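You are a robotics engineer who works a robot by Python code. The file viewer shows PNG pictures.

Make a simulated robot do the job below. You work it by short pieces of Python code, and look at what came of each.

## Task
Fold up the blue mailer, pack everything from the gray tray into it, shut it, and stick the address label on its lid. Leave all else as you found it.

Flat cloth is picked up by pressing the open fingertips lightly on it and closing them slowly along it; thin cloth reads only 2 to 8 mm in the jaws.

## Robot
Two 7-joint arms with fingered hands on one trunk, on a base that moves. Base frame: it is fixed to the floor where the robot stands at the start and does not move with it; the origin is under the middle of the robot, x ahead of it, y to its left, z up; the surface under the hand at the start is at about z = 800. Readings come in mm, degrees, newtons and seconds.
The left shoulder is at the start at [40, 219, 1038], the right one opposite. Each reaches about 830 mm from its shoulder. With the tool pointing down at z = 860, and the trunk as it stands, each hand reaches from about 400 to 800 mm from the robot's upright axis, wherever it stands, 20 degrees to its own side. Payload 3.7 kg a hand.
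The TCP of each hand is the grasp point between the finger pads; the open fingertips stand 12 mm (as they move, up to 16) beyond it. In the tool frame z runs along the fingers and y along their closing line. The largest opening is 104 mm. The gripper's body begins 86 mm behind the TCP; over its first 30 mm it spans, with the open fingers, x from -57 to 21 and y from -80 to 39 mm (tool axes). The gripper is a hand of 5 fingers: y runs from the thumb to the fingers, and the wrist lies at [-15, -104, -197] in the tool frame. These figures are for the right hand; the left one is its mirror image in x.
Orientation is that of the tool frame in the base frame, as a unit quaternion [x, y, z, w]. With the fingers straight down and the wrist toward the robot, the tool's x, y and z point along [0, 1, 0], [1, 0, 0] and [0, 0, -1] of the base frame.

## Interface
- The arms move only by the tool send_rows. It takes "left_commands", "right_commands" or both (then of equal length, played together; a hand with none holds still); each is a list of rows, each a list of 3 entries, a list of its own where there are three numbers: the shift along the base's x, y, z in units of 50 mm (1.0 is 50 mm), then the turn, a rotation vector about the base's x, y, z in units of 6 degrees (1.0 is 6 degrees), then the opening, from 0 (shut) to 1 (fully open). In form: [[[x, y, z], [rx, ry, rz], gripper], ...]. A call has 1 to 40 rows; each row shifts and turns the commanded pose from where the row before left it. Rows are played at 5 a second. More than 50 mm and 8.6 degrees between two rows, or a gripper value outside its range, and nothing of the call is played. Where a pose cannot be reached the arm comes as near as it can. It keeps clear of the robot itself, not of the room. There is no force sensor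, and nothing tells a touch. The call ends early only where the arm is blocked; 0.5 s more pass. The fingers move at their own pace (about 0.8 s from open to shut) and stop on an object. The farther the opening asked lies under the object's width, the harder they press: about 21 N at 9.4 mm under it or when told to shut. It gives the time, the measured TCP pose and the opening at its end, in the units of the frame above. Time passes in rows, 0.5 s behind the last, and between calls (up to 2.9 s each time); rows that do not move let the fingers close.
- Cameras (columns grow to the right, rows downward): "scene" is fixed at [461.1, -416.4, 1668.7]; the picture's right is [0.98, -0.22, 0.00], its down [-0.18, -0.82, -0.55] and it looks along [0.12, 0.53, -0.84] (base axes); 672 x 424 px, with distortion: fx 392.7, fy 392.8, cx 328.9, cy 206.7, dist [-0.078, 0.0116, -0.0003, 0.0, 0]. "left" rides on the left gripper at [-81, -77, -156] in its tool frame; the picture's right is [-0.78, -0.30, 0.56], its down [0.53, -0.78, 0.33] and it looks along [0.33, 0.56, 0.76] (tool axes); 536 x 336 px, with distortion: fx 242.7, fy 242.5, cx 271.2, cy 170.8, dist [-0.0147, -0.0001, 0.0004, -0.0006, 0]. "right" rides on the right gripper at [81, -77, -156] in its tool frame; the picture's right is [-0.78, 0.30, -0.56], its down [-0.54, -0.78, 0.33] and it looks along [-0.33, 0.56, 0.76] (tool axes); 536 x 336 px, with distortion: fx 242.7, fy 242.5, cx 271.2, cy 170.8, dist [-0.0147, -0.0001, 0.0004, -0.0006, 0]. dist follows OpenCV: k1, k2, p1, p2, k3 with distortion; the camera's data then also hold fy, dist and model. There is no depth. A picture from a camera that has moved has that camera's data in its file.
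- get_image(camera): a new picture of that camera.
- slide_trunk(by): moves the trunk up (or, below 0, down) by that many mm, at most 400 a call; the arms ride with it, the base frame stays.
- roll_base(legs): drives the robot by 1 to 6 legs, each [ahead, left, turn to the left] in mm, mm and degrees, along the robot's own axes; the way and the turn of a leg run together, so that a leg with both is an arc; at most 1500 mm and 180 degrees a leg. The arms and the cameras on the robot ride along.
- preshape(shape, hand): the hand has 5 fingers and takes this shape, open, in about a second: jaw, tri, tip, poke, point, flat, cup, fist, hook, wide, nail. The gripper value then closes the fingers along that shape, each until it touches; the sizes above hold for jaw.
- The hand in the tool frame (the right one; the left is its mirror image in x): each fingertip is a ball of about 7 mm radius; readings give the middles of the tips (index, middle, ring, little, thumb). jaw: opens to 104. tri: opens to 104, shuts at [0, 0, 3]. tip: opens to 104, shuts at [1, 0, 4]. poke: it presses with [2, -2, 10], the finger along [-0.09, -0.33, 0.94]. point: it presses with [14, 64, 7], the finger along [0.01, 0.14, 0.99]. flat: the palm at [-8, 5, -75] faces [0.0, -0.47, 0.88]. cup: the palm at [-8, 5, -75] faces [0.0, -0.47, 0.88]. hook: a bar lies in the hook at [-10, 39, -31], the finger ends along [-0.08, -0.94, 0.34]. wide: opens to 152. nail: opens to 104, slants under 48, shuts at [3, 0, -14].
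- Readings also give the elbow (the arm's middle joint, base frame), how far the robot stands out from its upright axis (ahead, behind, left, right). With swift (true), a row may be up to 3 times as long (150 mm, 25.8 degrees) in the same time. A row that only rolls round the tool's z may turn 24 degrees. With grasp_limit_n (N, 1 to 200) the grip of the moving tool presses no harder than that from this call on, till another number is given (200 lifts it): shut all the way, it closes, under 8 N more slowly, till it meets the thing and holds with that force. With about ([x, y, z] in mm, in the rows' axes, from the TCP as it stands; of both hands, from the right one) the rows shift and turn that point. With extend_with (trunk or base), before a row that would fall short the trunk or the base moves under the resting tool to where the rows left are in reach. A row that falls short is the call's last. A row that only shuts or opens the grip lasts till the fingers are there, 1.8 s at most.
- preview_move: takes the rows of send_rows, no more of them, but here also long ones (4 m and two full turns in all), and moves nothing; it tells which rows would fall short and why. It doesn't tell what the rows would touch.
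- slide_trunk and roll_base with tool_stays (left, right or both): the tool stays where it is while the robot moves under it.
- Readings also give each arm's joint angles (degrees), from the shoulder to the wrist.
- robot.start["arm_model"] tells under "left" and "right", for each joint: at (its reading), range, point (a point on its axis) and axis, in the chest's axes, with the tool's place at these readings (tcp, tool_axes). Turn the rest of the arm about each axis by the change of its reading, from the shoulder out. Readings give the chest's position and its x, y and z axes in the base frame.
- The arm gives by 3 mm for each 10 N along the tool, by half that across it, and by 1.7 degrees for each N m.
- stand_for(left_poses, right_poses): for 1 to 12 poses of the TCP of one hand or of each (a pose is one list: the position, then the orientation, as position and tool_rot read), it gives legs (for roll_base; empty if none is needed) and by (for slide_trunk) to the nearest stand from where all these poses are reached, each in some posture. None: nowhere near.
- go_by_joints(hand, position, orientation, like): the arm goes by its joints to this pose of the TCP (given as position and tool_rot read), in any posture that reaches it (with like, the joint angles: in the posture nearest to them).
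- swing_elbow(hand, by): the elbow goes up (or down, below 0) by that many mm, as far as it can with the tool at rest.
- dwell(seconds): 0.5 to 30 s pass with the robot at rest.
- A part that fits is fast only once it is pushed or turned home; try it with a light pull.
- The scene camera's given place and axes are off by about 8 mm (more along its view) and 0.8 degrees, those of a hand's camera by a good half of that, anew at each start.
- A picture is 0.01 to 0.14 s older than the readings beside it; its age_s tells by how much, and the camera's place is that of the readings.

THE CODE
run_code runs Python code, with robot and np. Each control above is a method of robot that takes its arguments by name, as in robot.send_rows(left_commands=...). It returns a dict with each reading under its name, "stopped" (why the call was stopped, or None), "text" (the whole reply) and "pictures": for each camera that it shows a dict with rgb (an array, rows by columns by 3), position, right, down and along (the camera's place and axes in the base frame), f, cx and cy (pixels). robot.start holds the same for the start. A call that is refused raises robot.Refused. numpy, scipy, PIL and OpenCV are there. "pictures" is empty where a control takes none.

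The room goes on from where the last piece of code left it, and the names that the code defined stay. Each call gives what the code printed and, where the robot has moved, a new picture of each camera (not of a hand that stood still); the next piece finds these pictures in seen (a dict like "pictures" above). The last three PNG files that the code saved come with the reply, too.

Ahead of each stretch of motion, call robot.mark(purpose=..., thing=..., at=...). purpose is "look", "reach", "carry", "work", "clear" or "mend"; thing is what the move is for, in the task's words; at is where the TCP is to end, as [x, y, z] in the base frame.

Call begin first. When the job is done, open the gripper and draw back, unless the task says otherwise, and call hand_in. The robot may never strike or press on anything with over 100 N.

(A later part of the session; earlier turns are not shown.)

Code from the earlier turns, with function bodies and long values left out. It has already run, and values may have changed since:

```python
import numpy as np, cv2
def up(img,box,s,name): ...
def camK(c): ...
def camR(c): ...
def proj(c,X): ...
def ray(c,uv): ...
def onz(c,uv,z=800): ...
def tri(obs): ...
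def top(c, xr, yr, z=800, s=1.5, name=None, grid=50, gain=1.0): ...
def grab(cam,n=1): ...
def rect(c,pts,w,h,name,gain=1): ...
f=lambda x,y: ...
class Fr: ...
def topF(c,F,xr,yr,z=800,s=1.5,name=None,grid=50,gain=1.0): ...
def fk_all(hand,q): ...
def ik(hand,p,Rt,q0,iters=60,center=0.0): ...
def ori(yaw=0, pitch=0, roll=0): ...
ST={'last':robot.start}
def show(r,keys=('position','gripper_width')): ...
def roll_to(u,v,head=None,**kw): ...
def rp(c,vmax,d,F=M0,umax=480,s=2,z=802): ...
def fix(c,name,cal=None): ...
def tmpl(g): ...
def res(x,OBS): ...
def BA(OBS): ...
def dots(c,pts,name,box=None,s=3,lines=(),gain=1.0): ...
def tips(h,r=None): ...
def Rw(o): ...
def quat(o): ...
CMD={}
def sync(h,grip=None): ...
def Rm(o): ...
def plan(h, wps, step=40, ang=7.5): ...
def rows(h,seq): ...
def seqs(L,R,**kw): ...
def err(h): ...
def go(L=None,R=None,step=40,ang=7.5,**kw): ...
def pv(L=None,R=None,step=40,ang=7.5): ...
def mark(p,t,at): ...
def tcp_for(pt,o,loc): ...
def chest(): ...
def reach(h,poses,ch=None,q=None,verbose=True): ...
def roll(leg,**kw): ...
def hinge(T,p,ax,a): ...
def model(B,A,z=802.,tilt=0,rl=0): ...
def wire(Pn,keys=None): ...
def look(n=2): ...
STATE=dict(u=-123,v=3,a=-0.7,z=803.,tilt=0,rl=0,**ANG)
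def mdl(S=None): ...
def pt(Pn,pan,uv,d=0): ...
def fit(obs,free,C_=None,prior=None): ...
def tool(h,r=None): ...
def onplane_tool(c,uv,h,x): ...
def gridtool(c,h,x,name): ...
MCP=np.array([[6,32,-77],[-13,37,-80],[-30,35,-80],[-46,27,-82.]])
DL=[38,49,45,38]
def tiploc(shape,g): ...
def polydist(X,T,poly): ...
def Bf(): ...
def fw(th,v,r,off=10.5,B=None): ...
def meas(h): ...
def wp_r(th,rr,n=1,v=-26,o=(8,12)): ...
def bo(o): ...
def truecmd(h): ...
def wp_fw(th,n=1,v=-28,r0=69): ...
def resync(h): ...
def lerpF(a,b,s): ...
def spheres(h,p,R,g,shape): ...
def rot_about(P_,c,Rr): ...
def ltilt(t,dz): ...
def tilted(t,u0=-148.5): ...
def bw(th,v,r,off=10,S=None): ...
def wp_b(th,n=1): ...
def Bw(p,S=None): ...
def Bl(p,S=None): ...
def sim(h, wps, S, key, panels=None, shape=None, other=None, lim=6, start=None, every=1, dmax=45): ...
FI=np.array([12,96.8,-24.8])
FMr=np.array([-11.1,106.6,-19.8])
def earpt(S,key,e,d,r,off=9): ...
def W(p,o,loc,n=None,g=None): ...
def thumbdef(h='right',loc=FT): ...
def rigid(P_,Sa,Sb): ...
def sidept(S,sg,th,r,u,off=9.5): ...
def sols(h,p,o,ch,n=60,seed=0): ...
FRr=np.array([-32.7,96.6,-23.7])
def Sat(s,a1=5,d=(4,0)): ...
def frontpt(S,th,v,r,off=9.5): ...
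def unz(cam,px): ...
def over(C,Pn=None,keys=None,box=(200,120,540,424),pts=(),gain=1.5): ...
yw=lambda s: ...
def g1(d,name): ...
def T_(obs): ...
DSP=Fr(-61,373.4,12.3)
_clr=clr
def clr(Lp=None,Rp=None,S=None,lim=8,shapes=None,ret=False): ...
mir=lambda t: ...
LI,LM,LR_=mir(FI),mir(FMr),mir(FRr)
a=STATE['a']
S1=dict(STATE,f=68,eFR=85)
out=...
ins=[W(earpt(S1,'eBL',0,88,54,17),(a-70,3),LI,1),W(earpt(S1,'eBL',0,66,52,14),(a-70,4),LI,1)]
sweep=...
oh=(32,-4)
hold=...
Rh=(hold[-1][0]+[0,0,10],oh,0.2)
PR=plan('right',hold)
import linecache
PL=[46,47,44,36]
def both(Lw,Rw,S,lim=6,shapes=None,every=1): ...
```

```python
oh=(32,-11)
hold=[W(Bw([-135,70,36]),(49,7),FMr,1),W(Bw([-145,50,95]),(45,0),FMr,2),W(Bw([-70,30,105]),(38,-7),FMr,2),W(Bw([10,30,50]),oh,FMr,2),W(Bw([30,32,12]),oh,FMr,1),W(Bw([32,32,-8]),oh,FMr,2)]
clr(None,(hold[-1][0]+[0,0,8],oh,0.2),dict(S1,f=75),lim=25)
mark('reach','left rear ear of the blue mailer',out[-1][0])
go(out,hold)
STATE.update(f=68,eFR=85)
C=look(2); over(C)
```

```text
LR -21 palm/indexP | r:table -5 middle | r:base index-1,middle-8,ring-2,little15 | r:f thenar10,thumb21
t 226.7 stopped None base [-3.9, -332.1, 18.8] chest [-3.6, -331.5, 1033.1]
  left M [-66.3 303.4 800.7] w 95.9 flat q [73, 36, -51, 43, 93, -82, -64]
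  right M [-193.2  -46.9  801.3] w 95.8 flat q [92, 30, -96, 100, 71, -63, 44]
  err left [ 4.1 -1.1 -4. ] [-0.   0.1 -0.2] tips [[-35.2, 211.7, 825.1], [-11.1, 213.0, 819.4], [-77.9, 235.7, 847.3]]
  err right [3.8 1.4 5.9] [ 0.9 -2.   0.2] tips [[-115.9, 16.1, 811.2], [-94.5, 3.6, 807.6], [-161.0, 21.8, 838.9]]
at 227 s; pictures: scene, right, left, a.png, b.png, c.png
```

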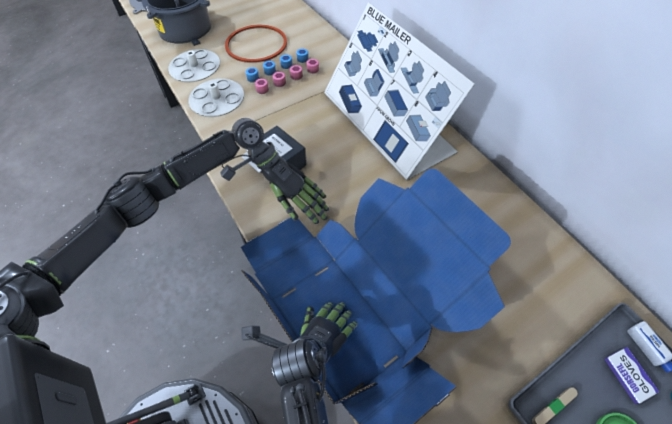

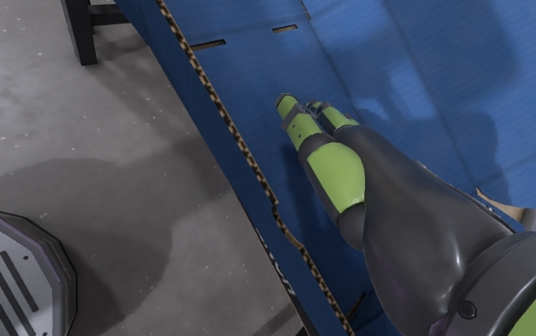

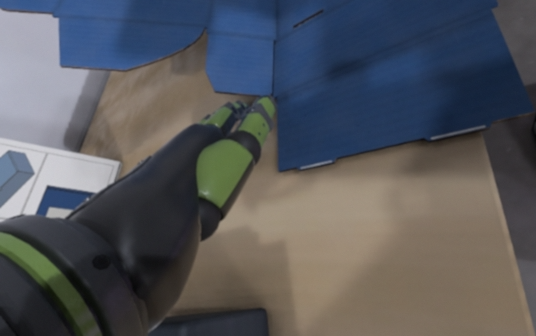

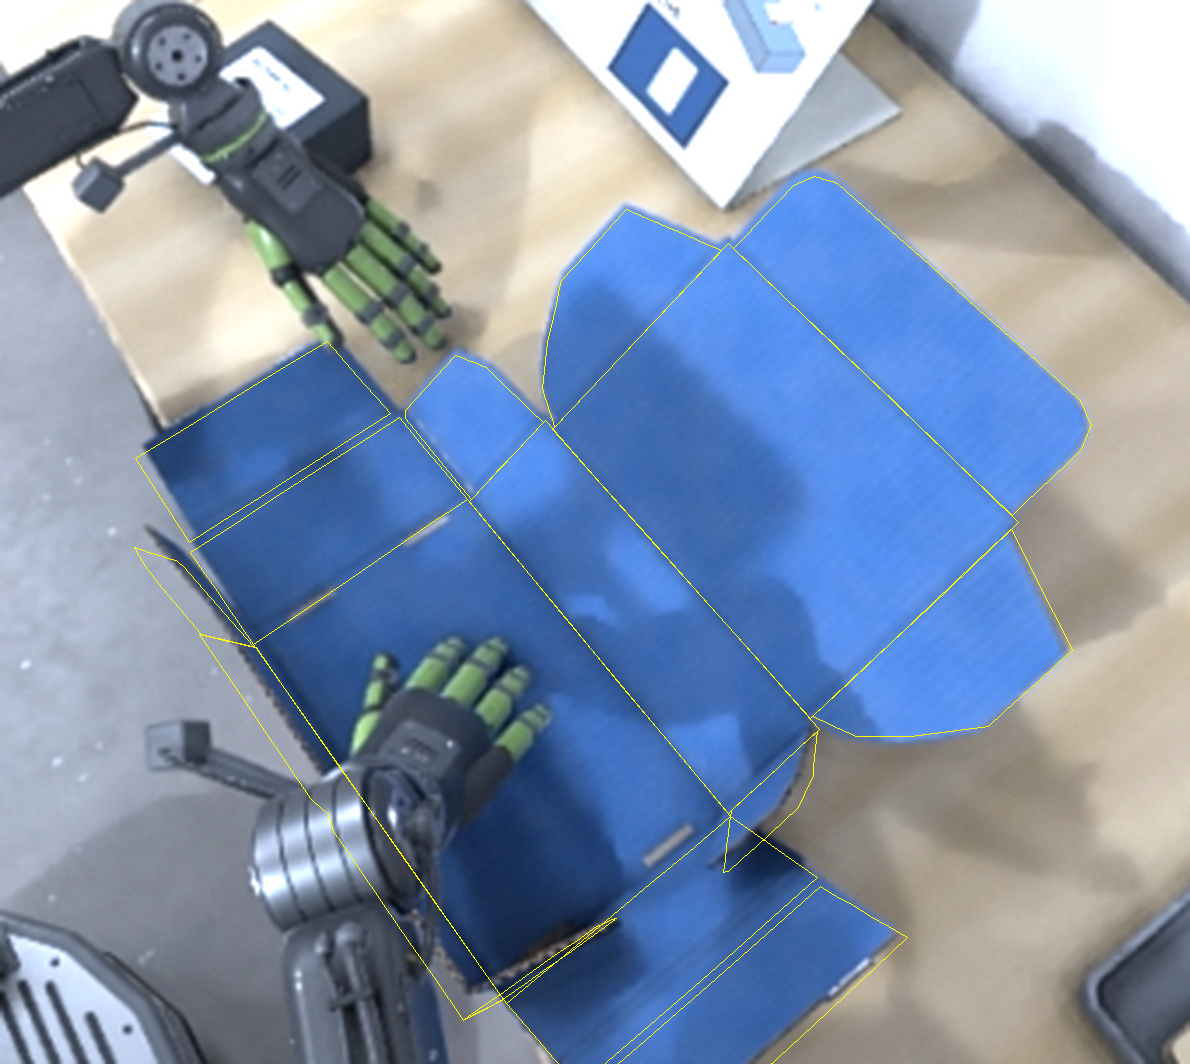

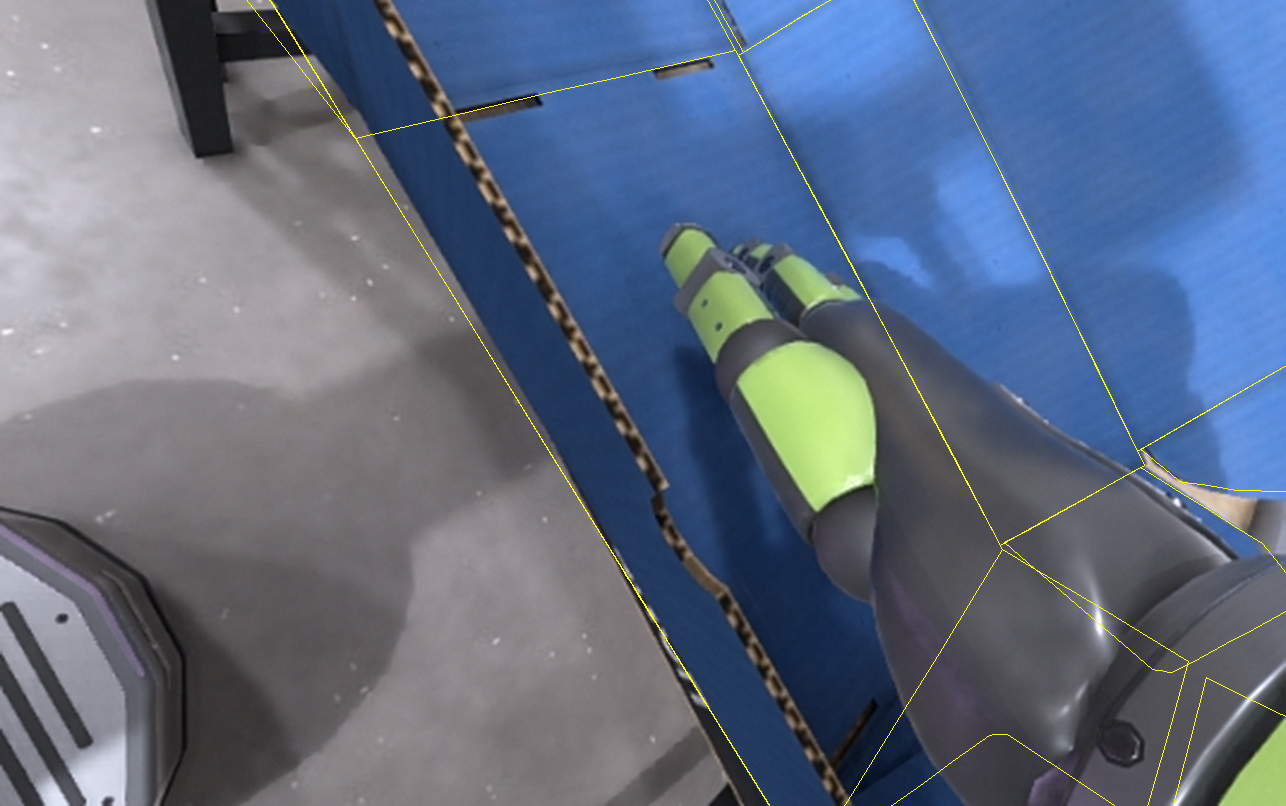

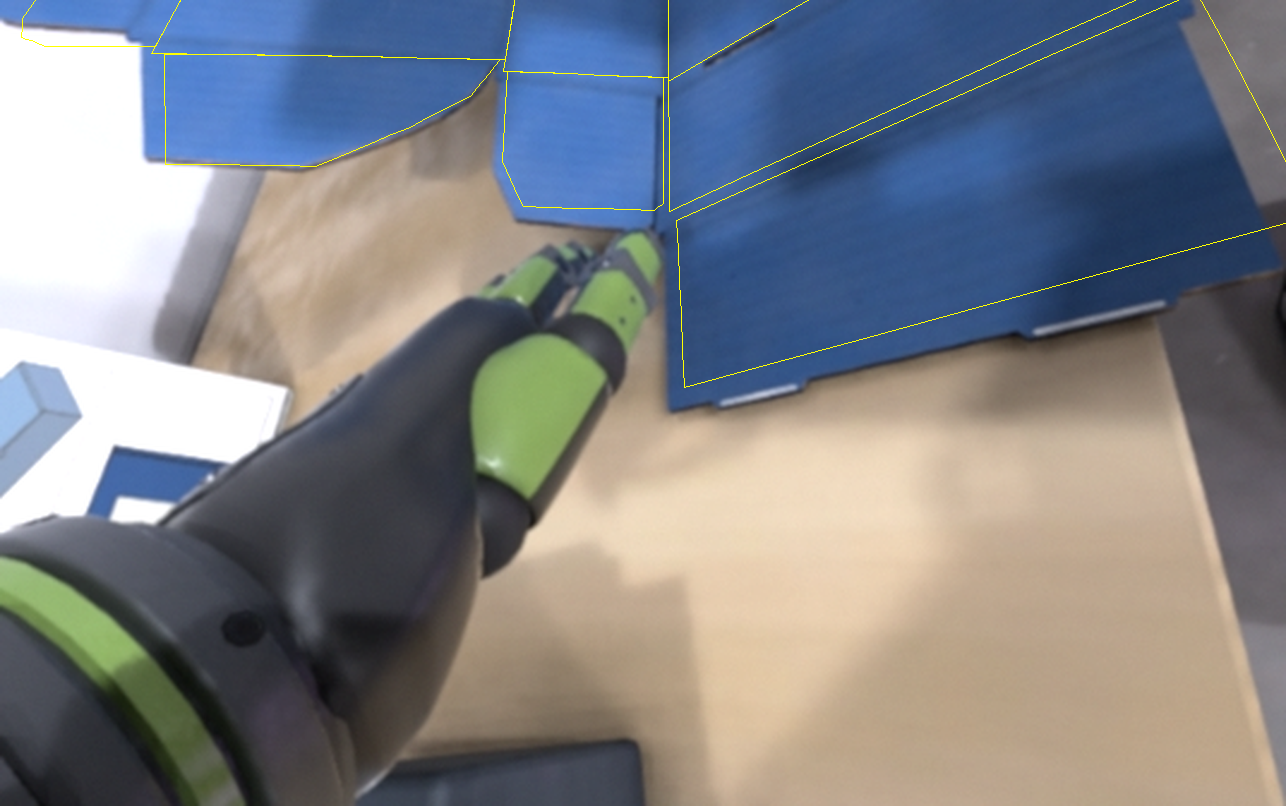

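```python
STATE.update(f=82)
fit([('scene','lid',(330,121),(729,240)),('scene','lid',(330,-121),(1018,524)),('scene','dR',(300,-189.6),(1073,651)),('scene','dL',(300,189.6),(626,206)),('scene','base',(45.3,-125.6),(668,846)),('scene','base',(45.3,125.6),(427,531)),('scene','base',(-45.3,125.6),(311,606)),('scene','eBL',(146,210),(458,351)),('scene','iR',(80,-292.7),(906,938)),('scene','f',(-163,-129),(474,990)),('scene','iL',(-80,292.7),(143,445)),('scene','eFL',(-146,210),(147,526)),
('right','base',(45.3,125.6),(684,69)),('right','base',(-85.5,131.5),(357,135)),('right','f',(-163,11),(663,488)),('left','iL',(80,292.7),(670,409)),('left','iL',(-80,292.7),(1282,266)),('left','eBL',(146,210),(516,219)),('left','dL',(300,189.6),(146,160)),('left','base',(45.3,125.6),(740,45))],['u','v','a','b','lid','dR','dL','f','sR','eFL','eBL'])
a=STATE['a']; S1=dict(STATE)
ins=[W(earpt(S1,'eBL',0,90,54,17),(a-70,4),LI,1),W(earpt(S1,'eBL',0,64,52,14),(a-70,5),LI,1)]
sweep=[W(earpt(S1,'eBL',e,d,r),(a-y,p),LI,1) for e,d,r,y,p in ((14,58,46,70,5),(34,59,42,68,3),(54,61,38,65,0),(74,64,35,62,-3),(93,66,32,58,-6),(110,67,30,54,-9),(124,67,29,50,-12),(134,67,28,46,-14))]
Rh=(meas('right')[0],meas('right')[1],0.2)
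sim('left',ins+sweep,S1,'eBL',other=Rh)
pv(ins+sweep)
```

```text
{'u': -126.7, 'v': -29.2, 'a': 3.8, 'b': 35.3, 'lid': 1.4, 'dR': -2.8, 'dL': 2.8, 'f': 76.3, 'sR': 41.8, 'eFL': -6.9, 'eBL': -0.4} res [0.6 0.9 1.1 1.1 0.7 0.8 0.5 1.  1.4 1.3 1.  0.6 1.9 9.4 0.5 3.3 6.1 1.5
 1.1 3. ]
0 eBL 0 eBL index d9 [140, 219, -16] | l:DISP 14 wrist
1 eBL 11 eBL index d0 [144, 215, -10] | l:DISP 22 wrist
2 eBL 26 eBL index d1 [138, 212, -12] | 
3 eBL 39 eBL index d0 [133, 209, -12] | 
4 eBL 56 eBL index d0 [123, 190, -11] | 
5 eBL 76 eBL index d0 [121, 193, -11] | 
6 eBL 95 eBL index d0 [118, 195, -11] | 
7 eBL 113 eBL middle d0 [131, 175, -11] | 
8 eBL 131 eBL middle d0 [129, 175, -11] | 
9 eBL 144 eBL middle d0 [128, 174, -11] | 
10 left hand would fall short: row 1 (row 1: the arm is stretched; short by 10.0 mm and 1.0 degrees; another posture of the arm reaches the last pose; with extend_with the robot looks for a place from which the rows are in reach)
left fingertips at the last pose, as now bent (base frame): [[570.0, -56.0, 863.0], [586.0, -38.0, 855.0], [588.0, -15.0, 861.0], [580.0, 12.0, 879.0], [528.0, -68.0, 894.0]]
at 227 s; pictures: scene
```

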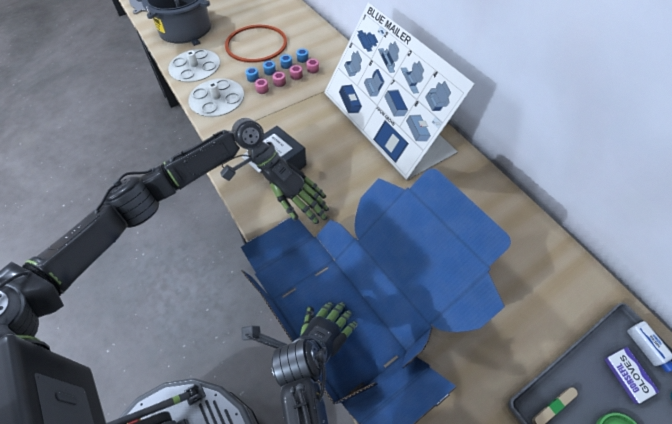

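```python
S1=dict(STATE,u=STATE['u']-16,v=STATE['v']-8)
i0=W(earpt(S1,'eBL',0,98,56,17),(a-66,3),LI,3)
Rw_=[(CMD['right'][0]+[0,0,-2.5],None,None,1),(CMD['right'][0]+[-19,-9,-2.5],None,None,2)]
pv([i0],Rw_)
mark('reach','left rear ear of the blue mailer',i0[0])
go([i0],Rw_)
STATE.update(S1)
C=look(2); over(C)
```

```text
3 every row is in reach
left fingertips at the last pose, as now bent (base frame): [[562.0, 84.0, 821.0], [585.0, 94.0, 815.0], [594.0, 116.0, 819.0], [593.0, 147.0, 831.0], [513.0, 91.0, 841.0]]
right fingertips at the last pose, as now bent (base frame): [[511.0, -139.0, 799.0], [536.0, -143.0, 794.0], [547.0, -165.0, 798.0], [552.0, -195.0, 814.0], [467.0, -147.0, 828.0]]
t 227.8 stopped None base [-3.8, -332.1, 18.8] chest [-3.1, -331.0, 1033.1]
  left M [-48.5 288.2 788.6] w 95.9 flat q [72, 33, -50, 39, 93, -78, -65]
  right M [-211.1  -54.6  800. ] w 95.8 flat q [92, 32, -96, 105, 69, -64, 46]
  err left [ 2.3 -0.4 -2.5] [-0.   0.1 -0. ] tips [[-15.1, 198.8, 818.1], [9.1, 200.6, 812.9], [-59.1, 222.3, 838.1]]
  err right [5.  2.7 7.1] [ 1.  -2.2  0.3] tips [[-134.0, 8.6, 810.1], [-109.4, -3.2, 808.0], [-179.1, 14.1, 837.7]]
at 228 s; pictures: scene, right, left, a.png, b.png, c.png
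```

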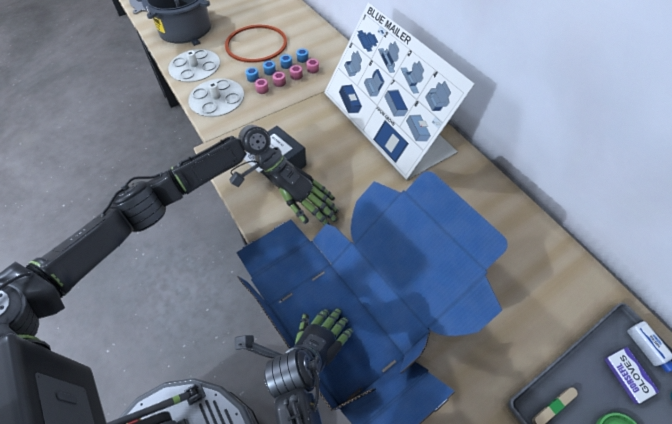

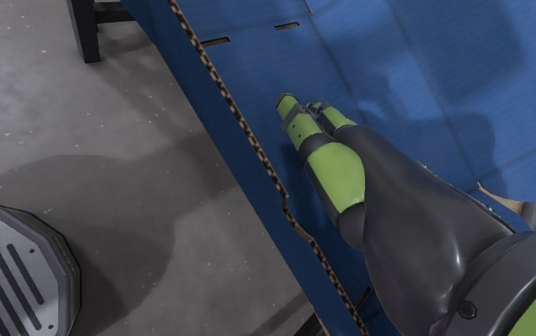

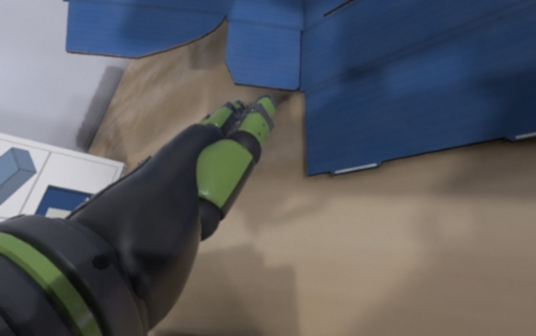

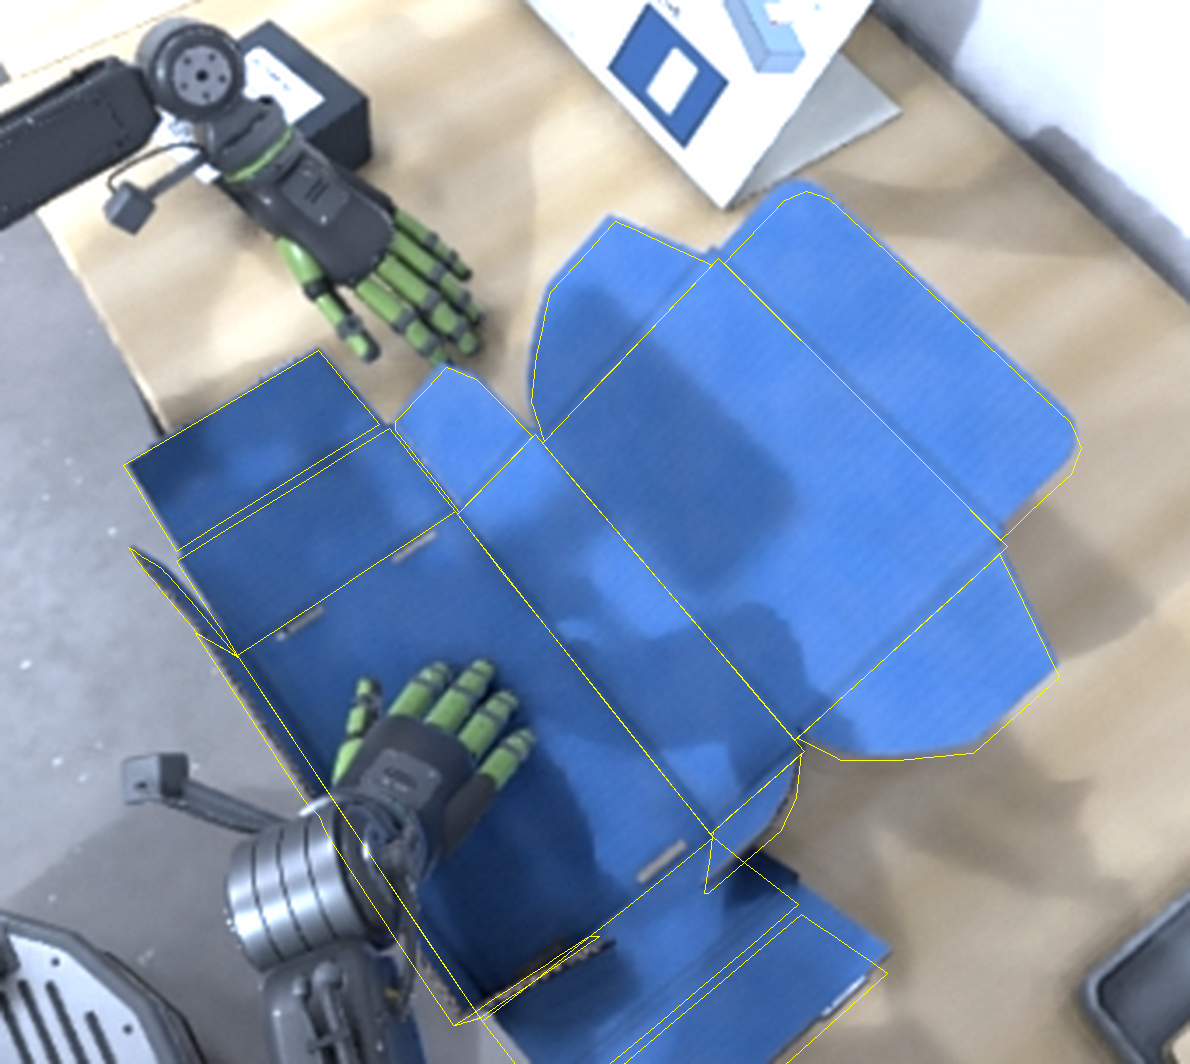

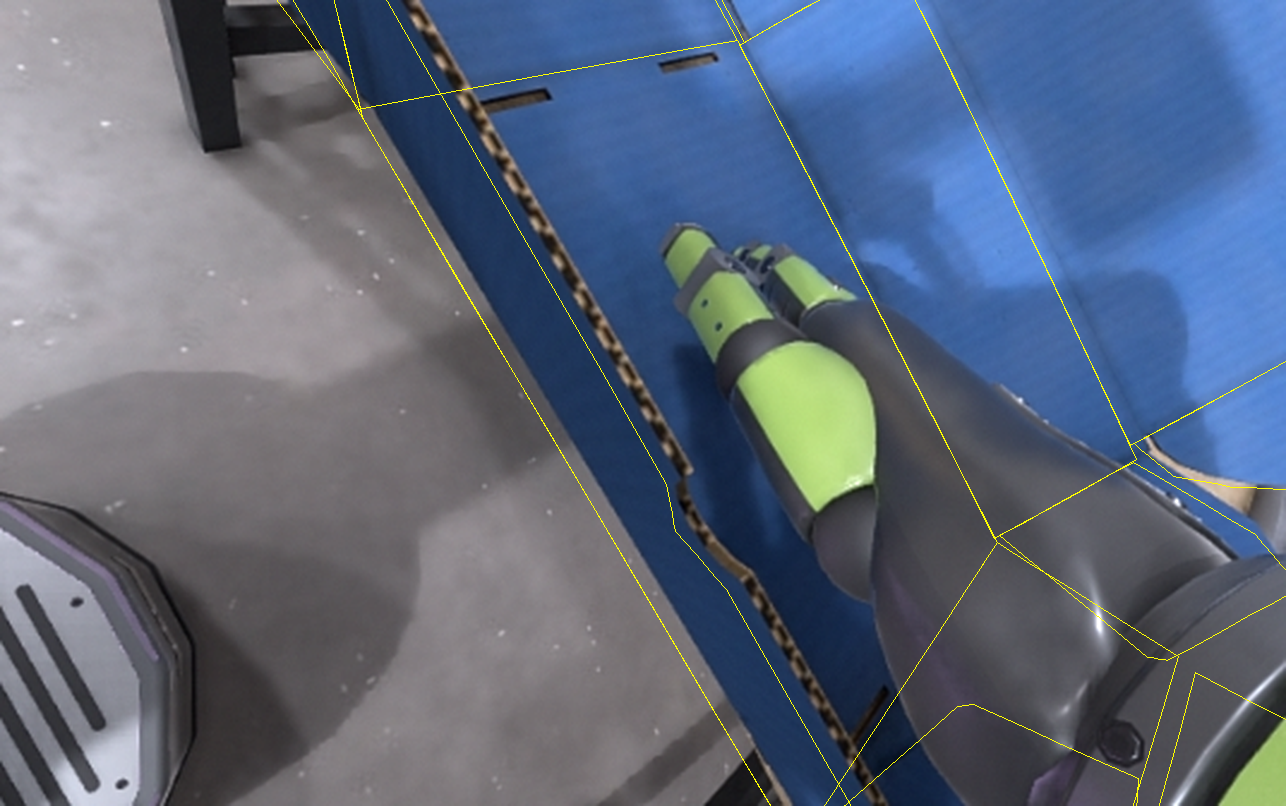

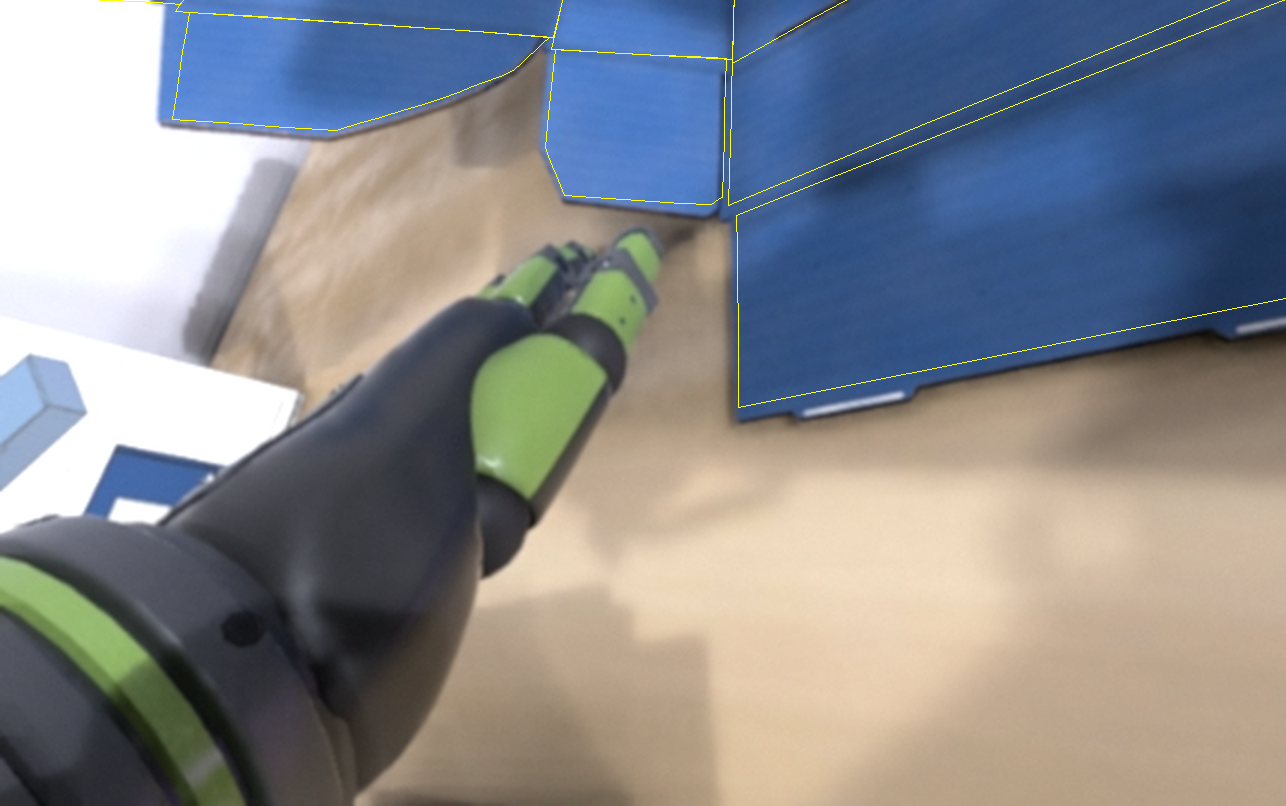

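```python
STATE.update(u=-141.3,v=-34.5,a=4.3,f=79)
a=STATE['a']; S1=dict(STATE)
ins=[W(earpt(S1,'eBL',0,78,54,16),(a-67,4),LI,1),W(earpt(S1,'eBL',2,60,51,13),(a-68,5),LI,1)]
sweep=[W(earpt(S1,'eBL',e,d,r),(a-y,p),LI,1) for e,d,r,y,p in ((15,56,45,68,5),(34,57,40,67,3),(54,60,36,65,0),(74,63,33,62,-3),(93,66,31,58,-6),(110,67,30,54,-9),(124,67,29,50,-12),(134,67,28,46,-14))]
Rh=(meas('right')[0],meas('right')[1],0.2)
sim('left',ins+sweep,S1,'eBL',other=Rh,every=3)
pv(ins+sweep)
mark('work','left rear ear of the blue mailer',sweep[-1][0])
r=go(ins+sweep); print([l for l in r['text'].split('\n') if 'reach' in l])
STATE.update(eBL=140)
C=look(2); over(C)
```

```text
0 eBL 1 eBL index d0 [143, 218, -7] | l:DISP 19 wrist
3 eBL 40 eBL index d1 [130, 207, -13] | 
6 eBL 95 eBL index d0 [116, 195, -11] | 
9 eBL 144 eBL middle d0 [128, 174, -11] | 
10 every row is in reach
left fingertips at the last pose, as now bent (base frame): [[557.0, -65.0, 863.0], [573.0, -47.0, 855.0], [574.0, -24.0, 861.0], [567.0, 3.0, 879.0], [515.0, -78.0, 894.0]]
t 230.4 stopped None base [-3.9, -332.1, 18.8] chest [-3.0, -331.6, 1035.3]
  left M [-136.8  134.6  861.9] w 95.9 flat q [78, 33, -63, 83, 75, -86, 4]
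  right M [-208.2  -55.9  802.1] w 0.0 flat q [91, 32, -96, 106, 68, -63, 47]
  err left [ 1.1 -0.8 -0.6] [-0.1 -0.   0.2] tips [[-70.5, 59.8, 862.6], [-49.3, 71.2, 854.9], [-114.3, 61.2, 893.8]]
[]
at 230 s; pictures: scene, right, left, a.png, b.png, c.png
```

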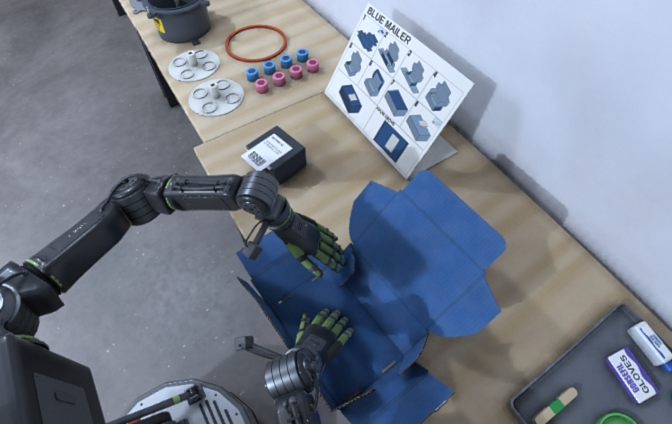

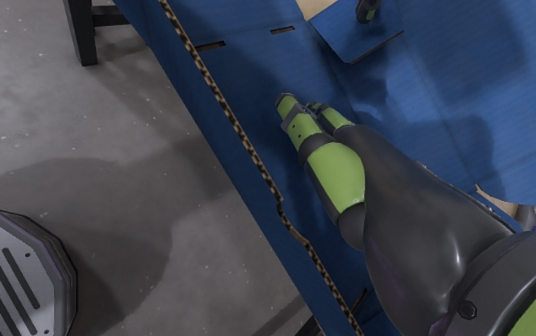

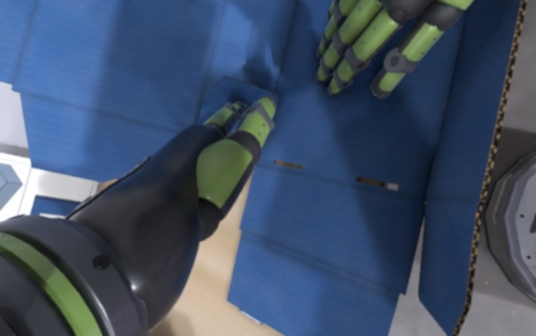

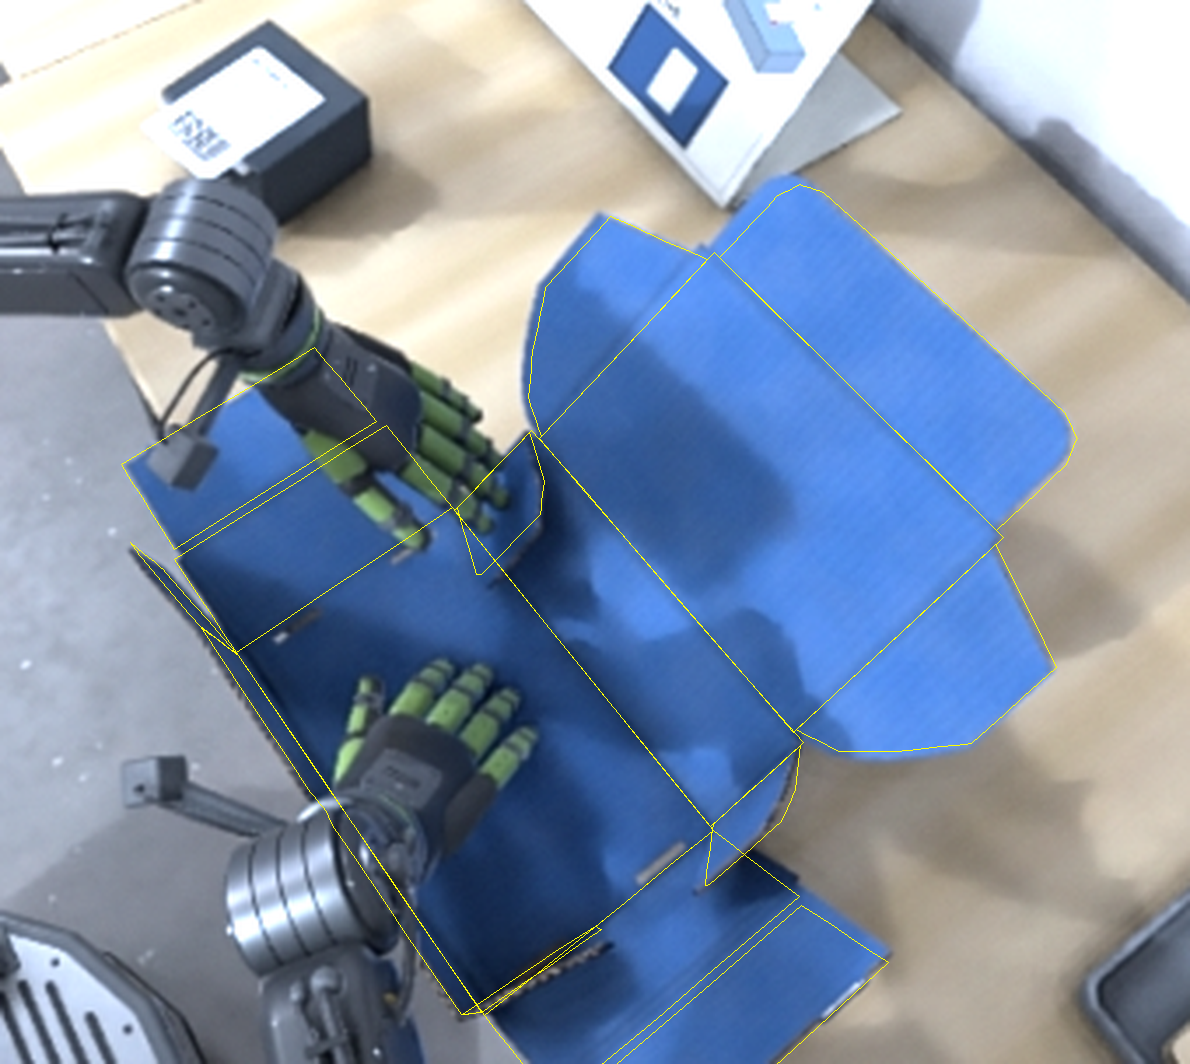

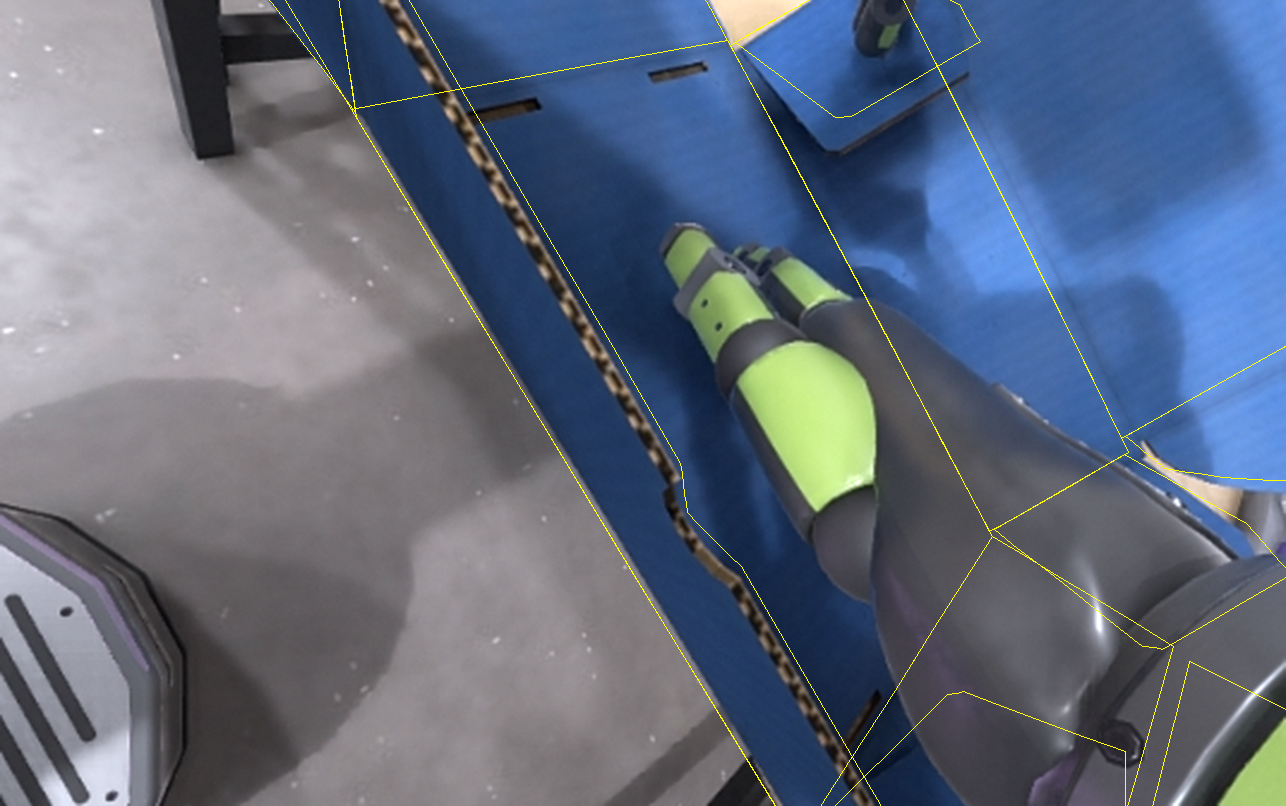

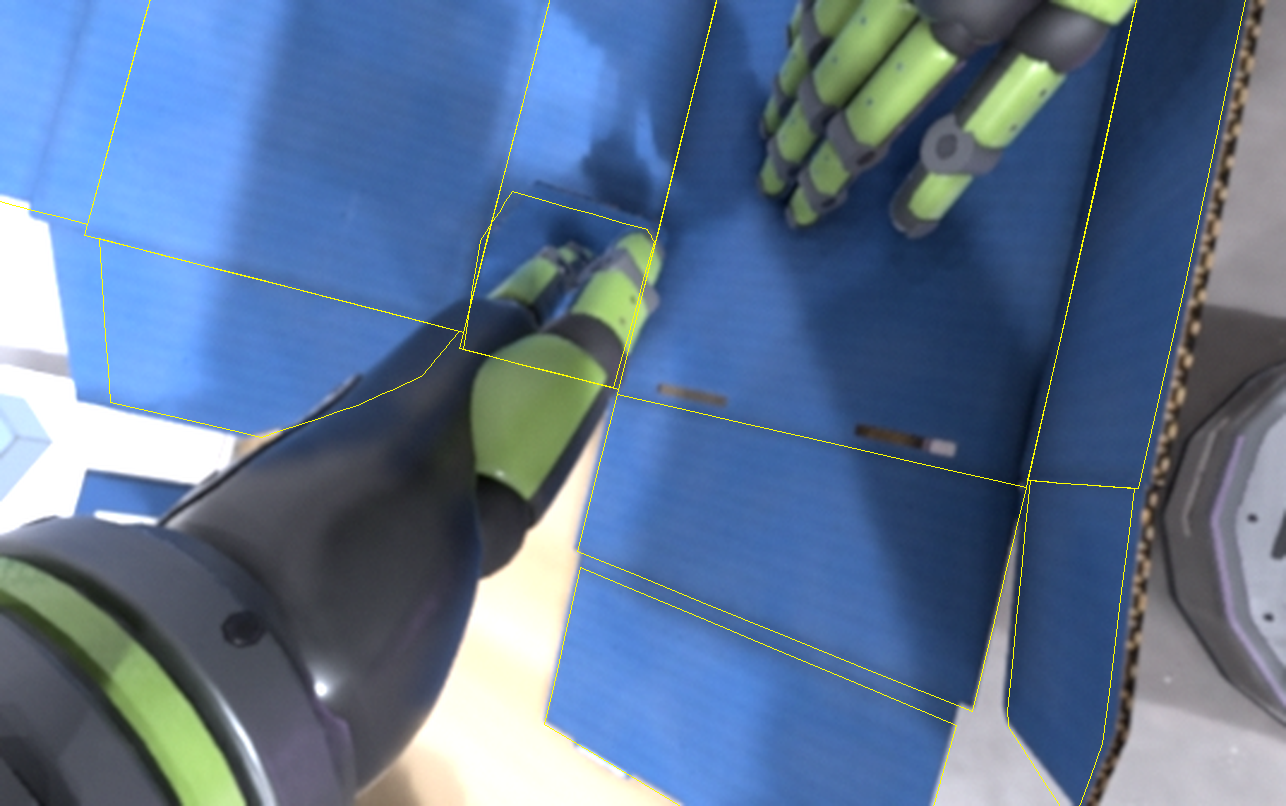

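```python
STATE.update(u=-142,v=-34,a=4.3,f=77,b=37,eBL=150)
S0_=dict(STATE); S1=dict(STATE,eBL=75,f=80); a=STATE['a']
rel=[W(earpt(S0_,'eBL',108,66,30,12),(a-52,-11),LI,1),W(earpt(S0_,'eBL',80,70,32,20),(a-57,-7),LI,1),W(earpt(S0_,'eBL',55,72,28,24),(a-60,-4),LI,1)]
tr=[W(Bw([-40,245,70]),(a-64,0),LM,3),W(Bw([-120,238,52]),(a-66,6),LM,2),W(earpt(S1,'eFL',-6,66,40,48),(a-66,8),LM,1)]
sw=[W(earpt(S1,'eFL',e,d,r,off),(a-y,p),LM,1) for e,d,r,off,y,p in ((-4,46,38,38,66,8),(8,34,36,24,67,7),(27,40,35,19,70,6),(46,47,34,14,74,4),(65,55,34,9,79,2),(85,60,33,9,84,0),(103,64,32,10,90,-2),(119,67,31,11,96,-4),(132,69,30,13,102,-6))]
print('transfer'); both(rel+tr,None,S1,lim=8)
sim('left',sw,S1,'eFL',other=Rh,start=(tr[-1][0],tr[-1][1],0.2))
pv(rel+tr+sw)
_=reach('left',[(w[0],w[1]) for w in (rel+tr+sw)[::2]])
```

```text
transfer
0 LR 111 index/index | l:eBL middleP5,middle2,ring-5 | r:table -8 middle | r:base index-7,middle-8,ring-6,little4 | r:f thenar-9,thumb8
1 LR 142 index/index | l:eBL index3 | r:table -8 middle | r:base index-7,middle-8,ring-6,little4 | r:f thenar-9,thumb8
2 LR 162 index/index | r:table -8 middle | r:base index-7,middle-8,ring-6,little4 | r:f thenar-9,thumb8
3 LR 162 index/thumb | r:table -8 middle | r:base index-7,middle-8,ring-6,little4 | r:f thenar-9,thumb8
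4 LR 163 index/thumb | r:table -8 middle | r:base index-7,middle-8,ring-6,little4 | r:f thenar-9,thumb8
5 LR 172 index/thumb | r:table -8 middle | r:base index-7,middle-8,ring-6,little4 | r:f thenar-9,thumb8
6 LR 186 middle/thumb | r:table -8 middle | r:base index-7,middle-8,ring-6,little4 | r:f thenar-9,thumb8
7 LR 186 middle/thumb | r:table -8 middle | r:base index-7,middle-8,ring-6,little4 | r:f thenar-9,thumb8
8 LR 194 middle/thumb | r:table -8 middle | r:base index-7,middle-8,ring-6,little4 | r:f thenar-9,thumb8
9 LR 177 middle/thumb | r:table -8 middle | r:base index-7,middle-8,ring-6,little4 | r:f thenar-9,thumb8
10 LR 163 middle/thumb | r:table -8 middle | r:base index-7,middle-8,ring-6,little4 | r:f thenar-9,thumb8
0 eFL -7 eFL little d4 [-131, 221, -2] | 
1 eFL 14 eFL little d1 [-129, 214, -11] | 
2 eFL 26 eFL ring d0 [-120, 192, -11] | 
3 eFL 45 eFL ring d1 [-120, 200, -12] | 
4 eFL 67 eFL middle d1 [-119, 184, -11] | 
5 eFL 87 eFL middle d1 [-118, 189, -11] | 
6 eFL 104 eFL middle d1 [-118, 193, -11] | 
7 eFL 119 eFL middle d1 [-116, 196, -11] | 
8 eFL 133 eFL index d1 [-125, 174, -11] | LR 27 middle/thumb
20 every row is in reach
left fingertips at the last pose, as now bent (base frame): [[431.0, -100.0, 848.0], [455.0, -105.0, 841.0], [476.0, -92.0, 846.0], [493.0, -68.0, 861.0], [396.0, -69.0, 874.0]]
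left [-140, 173, 868] (-47.7, -11) [79, 40, -64, 85, 82, -82, -6] ok 0 0 elb [-396, 401, 995] wr [-173, 231, 1081]
left [-121, 249, 837] (-55.7, -4) [72, 47, -59, 77, 91, -76, -31] ok 0 0 elb [-428, 433, 976] wr [-160, 333, 1041]
left [-339, 281, 824] (-61.7, 6) [43, 94, -51, 124, 117, -47, -44] ok 0 0 elb [-643, 529, 1051] wr [-384, 397, 1009]
left [-346, 213, 798] (-61.7, 8) [39, 86, -51, 132, 98, -41, -26] ok 0 0 elb [-614, 527, 1016] wr [-394, 335, 979]
left [-298, 222, 806] (-65.7, 6) [43, 75, -46, 120, 101, -55, -32] ok 0 0 elb [-572, 515, 977] wr [-336, 342, 992]
left [-239, 222, 820] (-74.7, 2) [54, 60, -47, 103, 100, -74, -41] ok 0 0 elb [-499, 478, 947] wr [-253, 333, 1014]
left [-198, 194, 829] (-85.7, -2) [65, 47, -53, 89, 99, -84, -49] ok 0 0 elb [-436, 432, 951] wr [-190, 292, 1030]
left [-177, 164, 834] (-97.7, -6) [73, 38, -60, 78, 99, -90, -59] ok 0 0 elb [-395, 391, 968] wr [-151, 245, 1041]
at 230 s; pictures: scene
```

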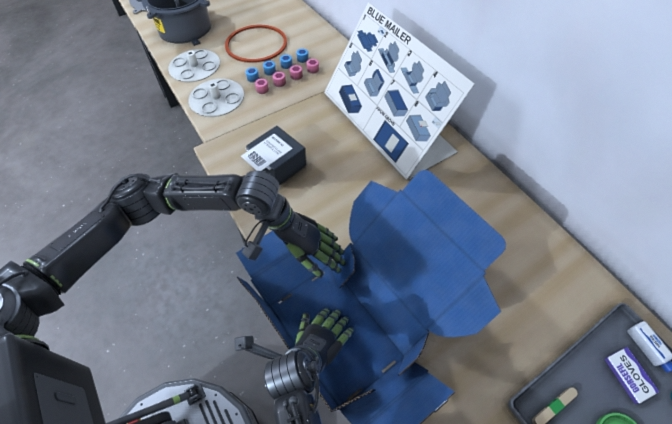

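```python
mark('work','left front ear of the blue mailer',sw[-1][0])
r=go(rel+tr+sw); print([l for l in r['text'].split('\n') if 'reach' in l])
STATE.update(eFL=130,eBL=78)
C=look(2); over(C)
```

```text
t 234.9 stopped None base [-3.9, -332.2, 18.8] chest [-4.3, -330.8, 1037.4]
  left M [-176.2  163.1  833.6] w 95.9 flat q [71, 37, -57, 78, 98, -92, -59]
  right M [-209.9  -54.5  801.7] w 0.0 flat q [91, 32, -96, 106, 68, -63, 47]
  err left [ 0.8 -1.3 -0.3] [-0.2  0.1 -0. ] tips [[-200.2, 67.9, 848.8], [-180.6, 55.1, 842.4], [-224.0, 108.8, 874.4]]
[]
at 235 s; pictures: scene, left, a.png, b.png, c.png
```

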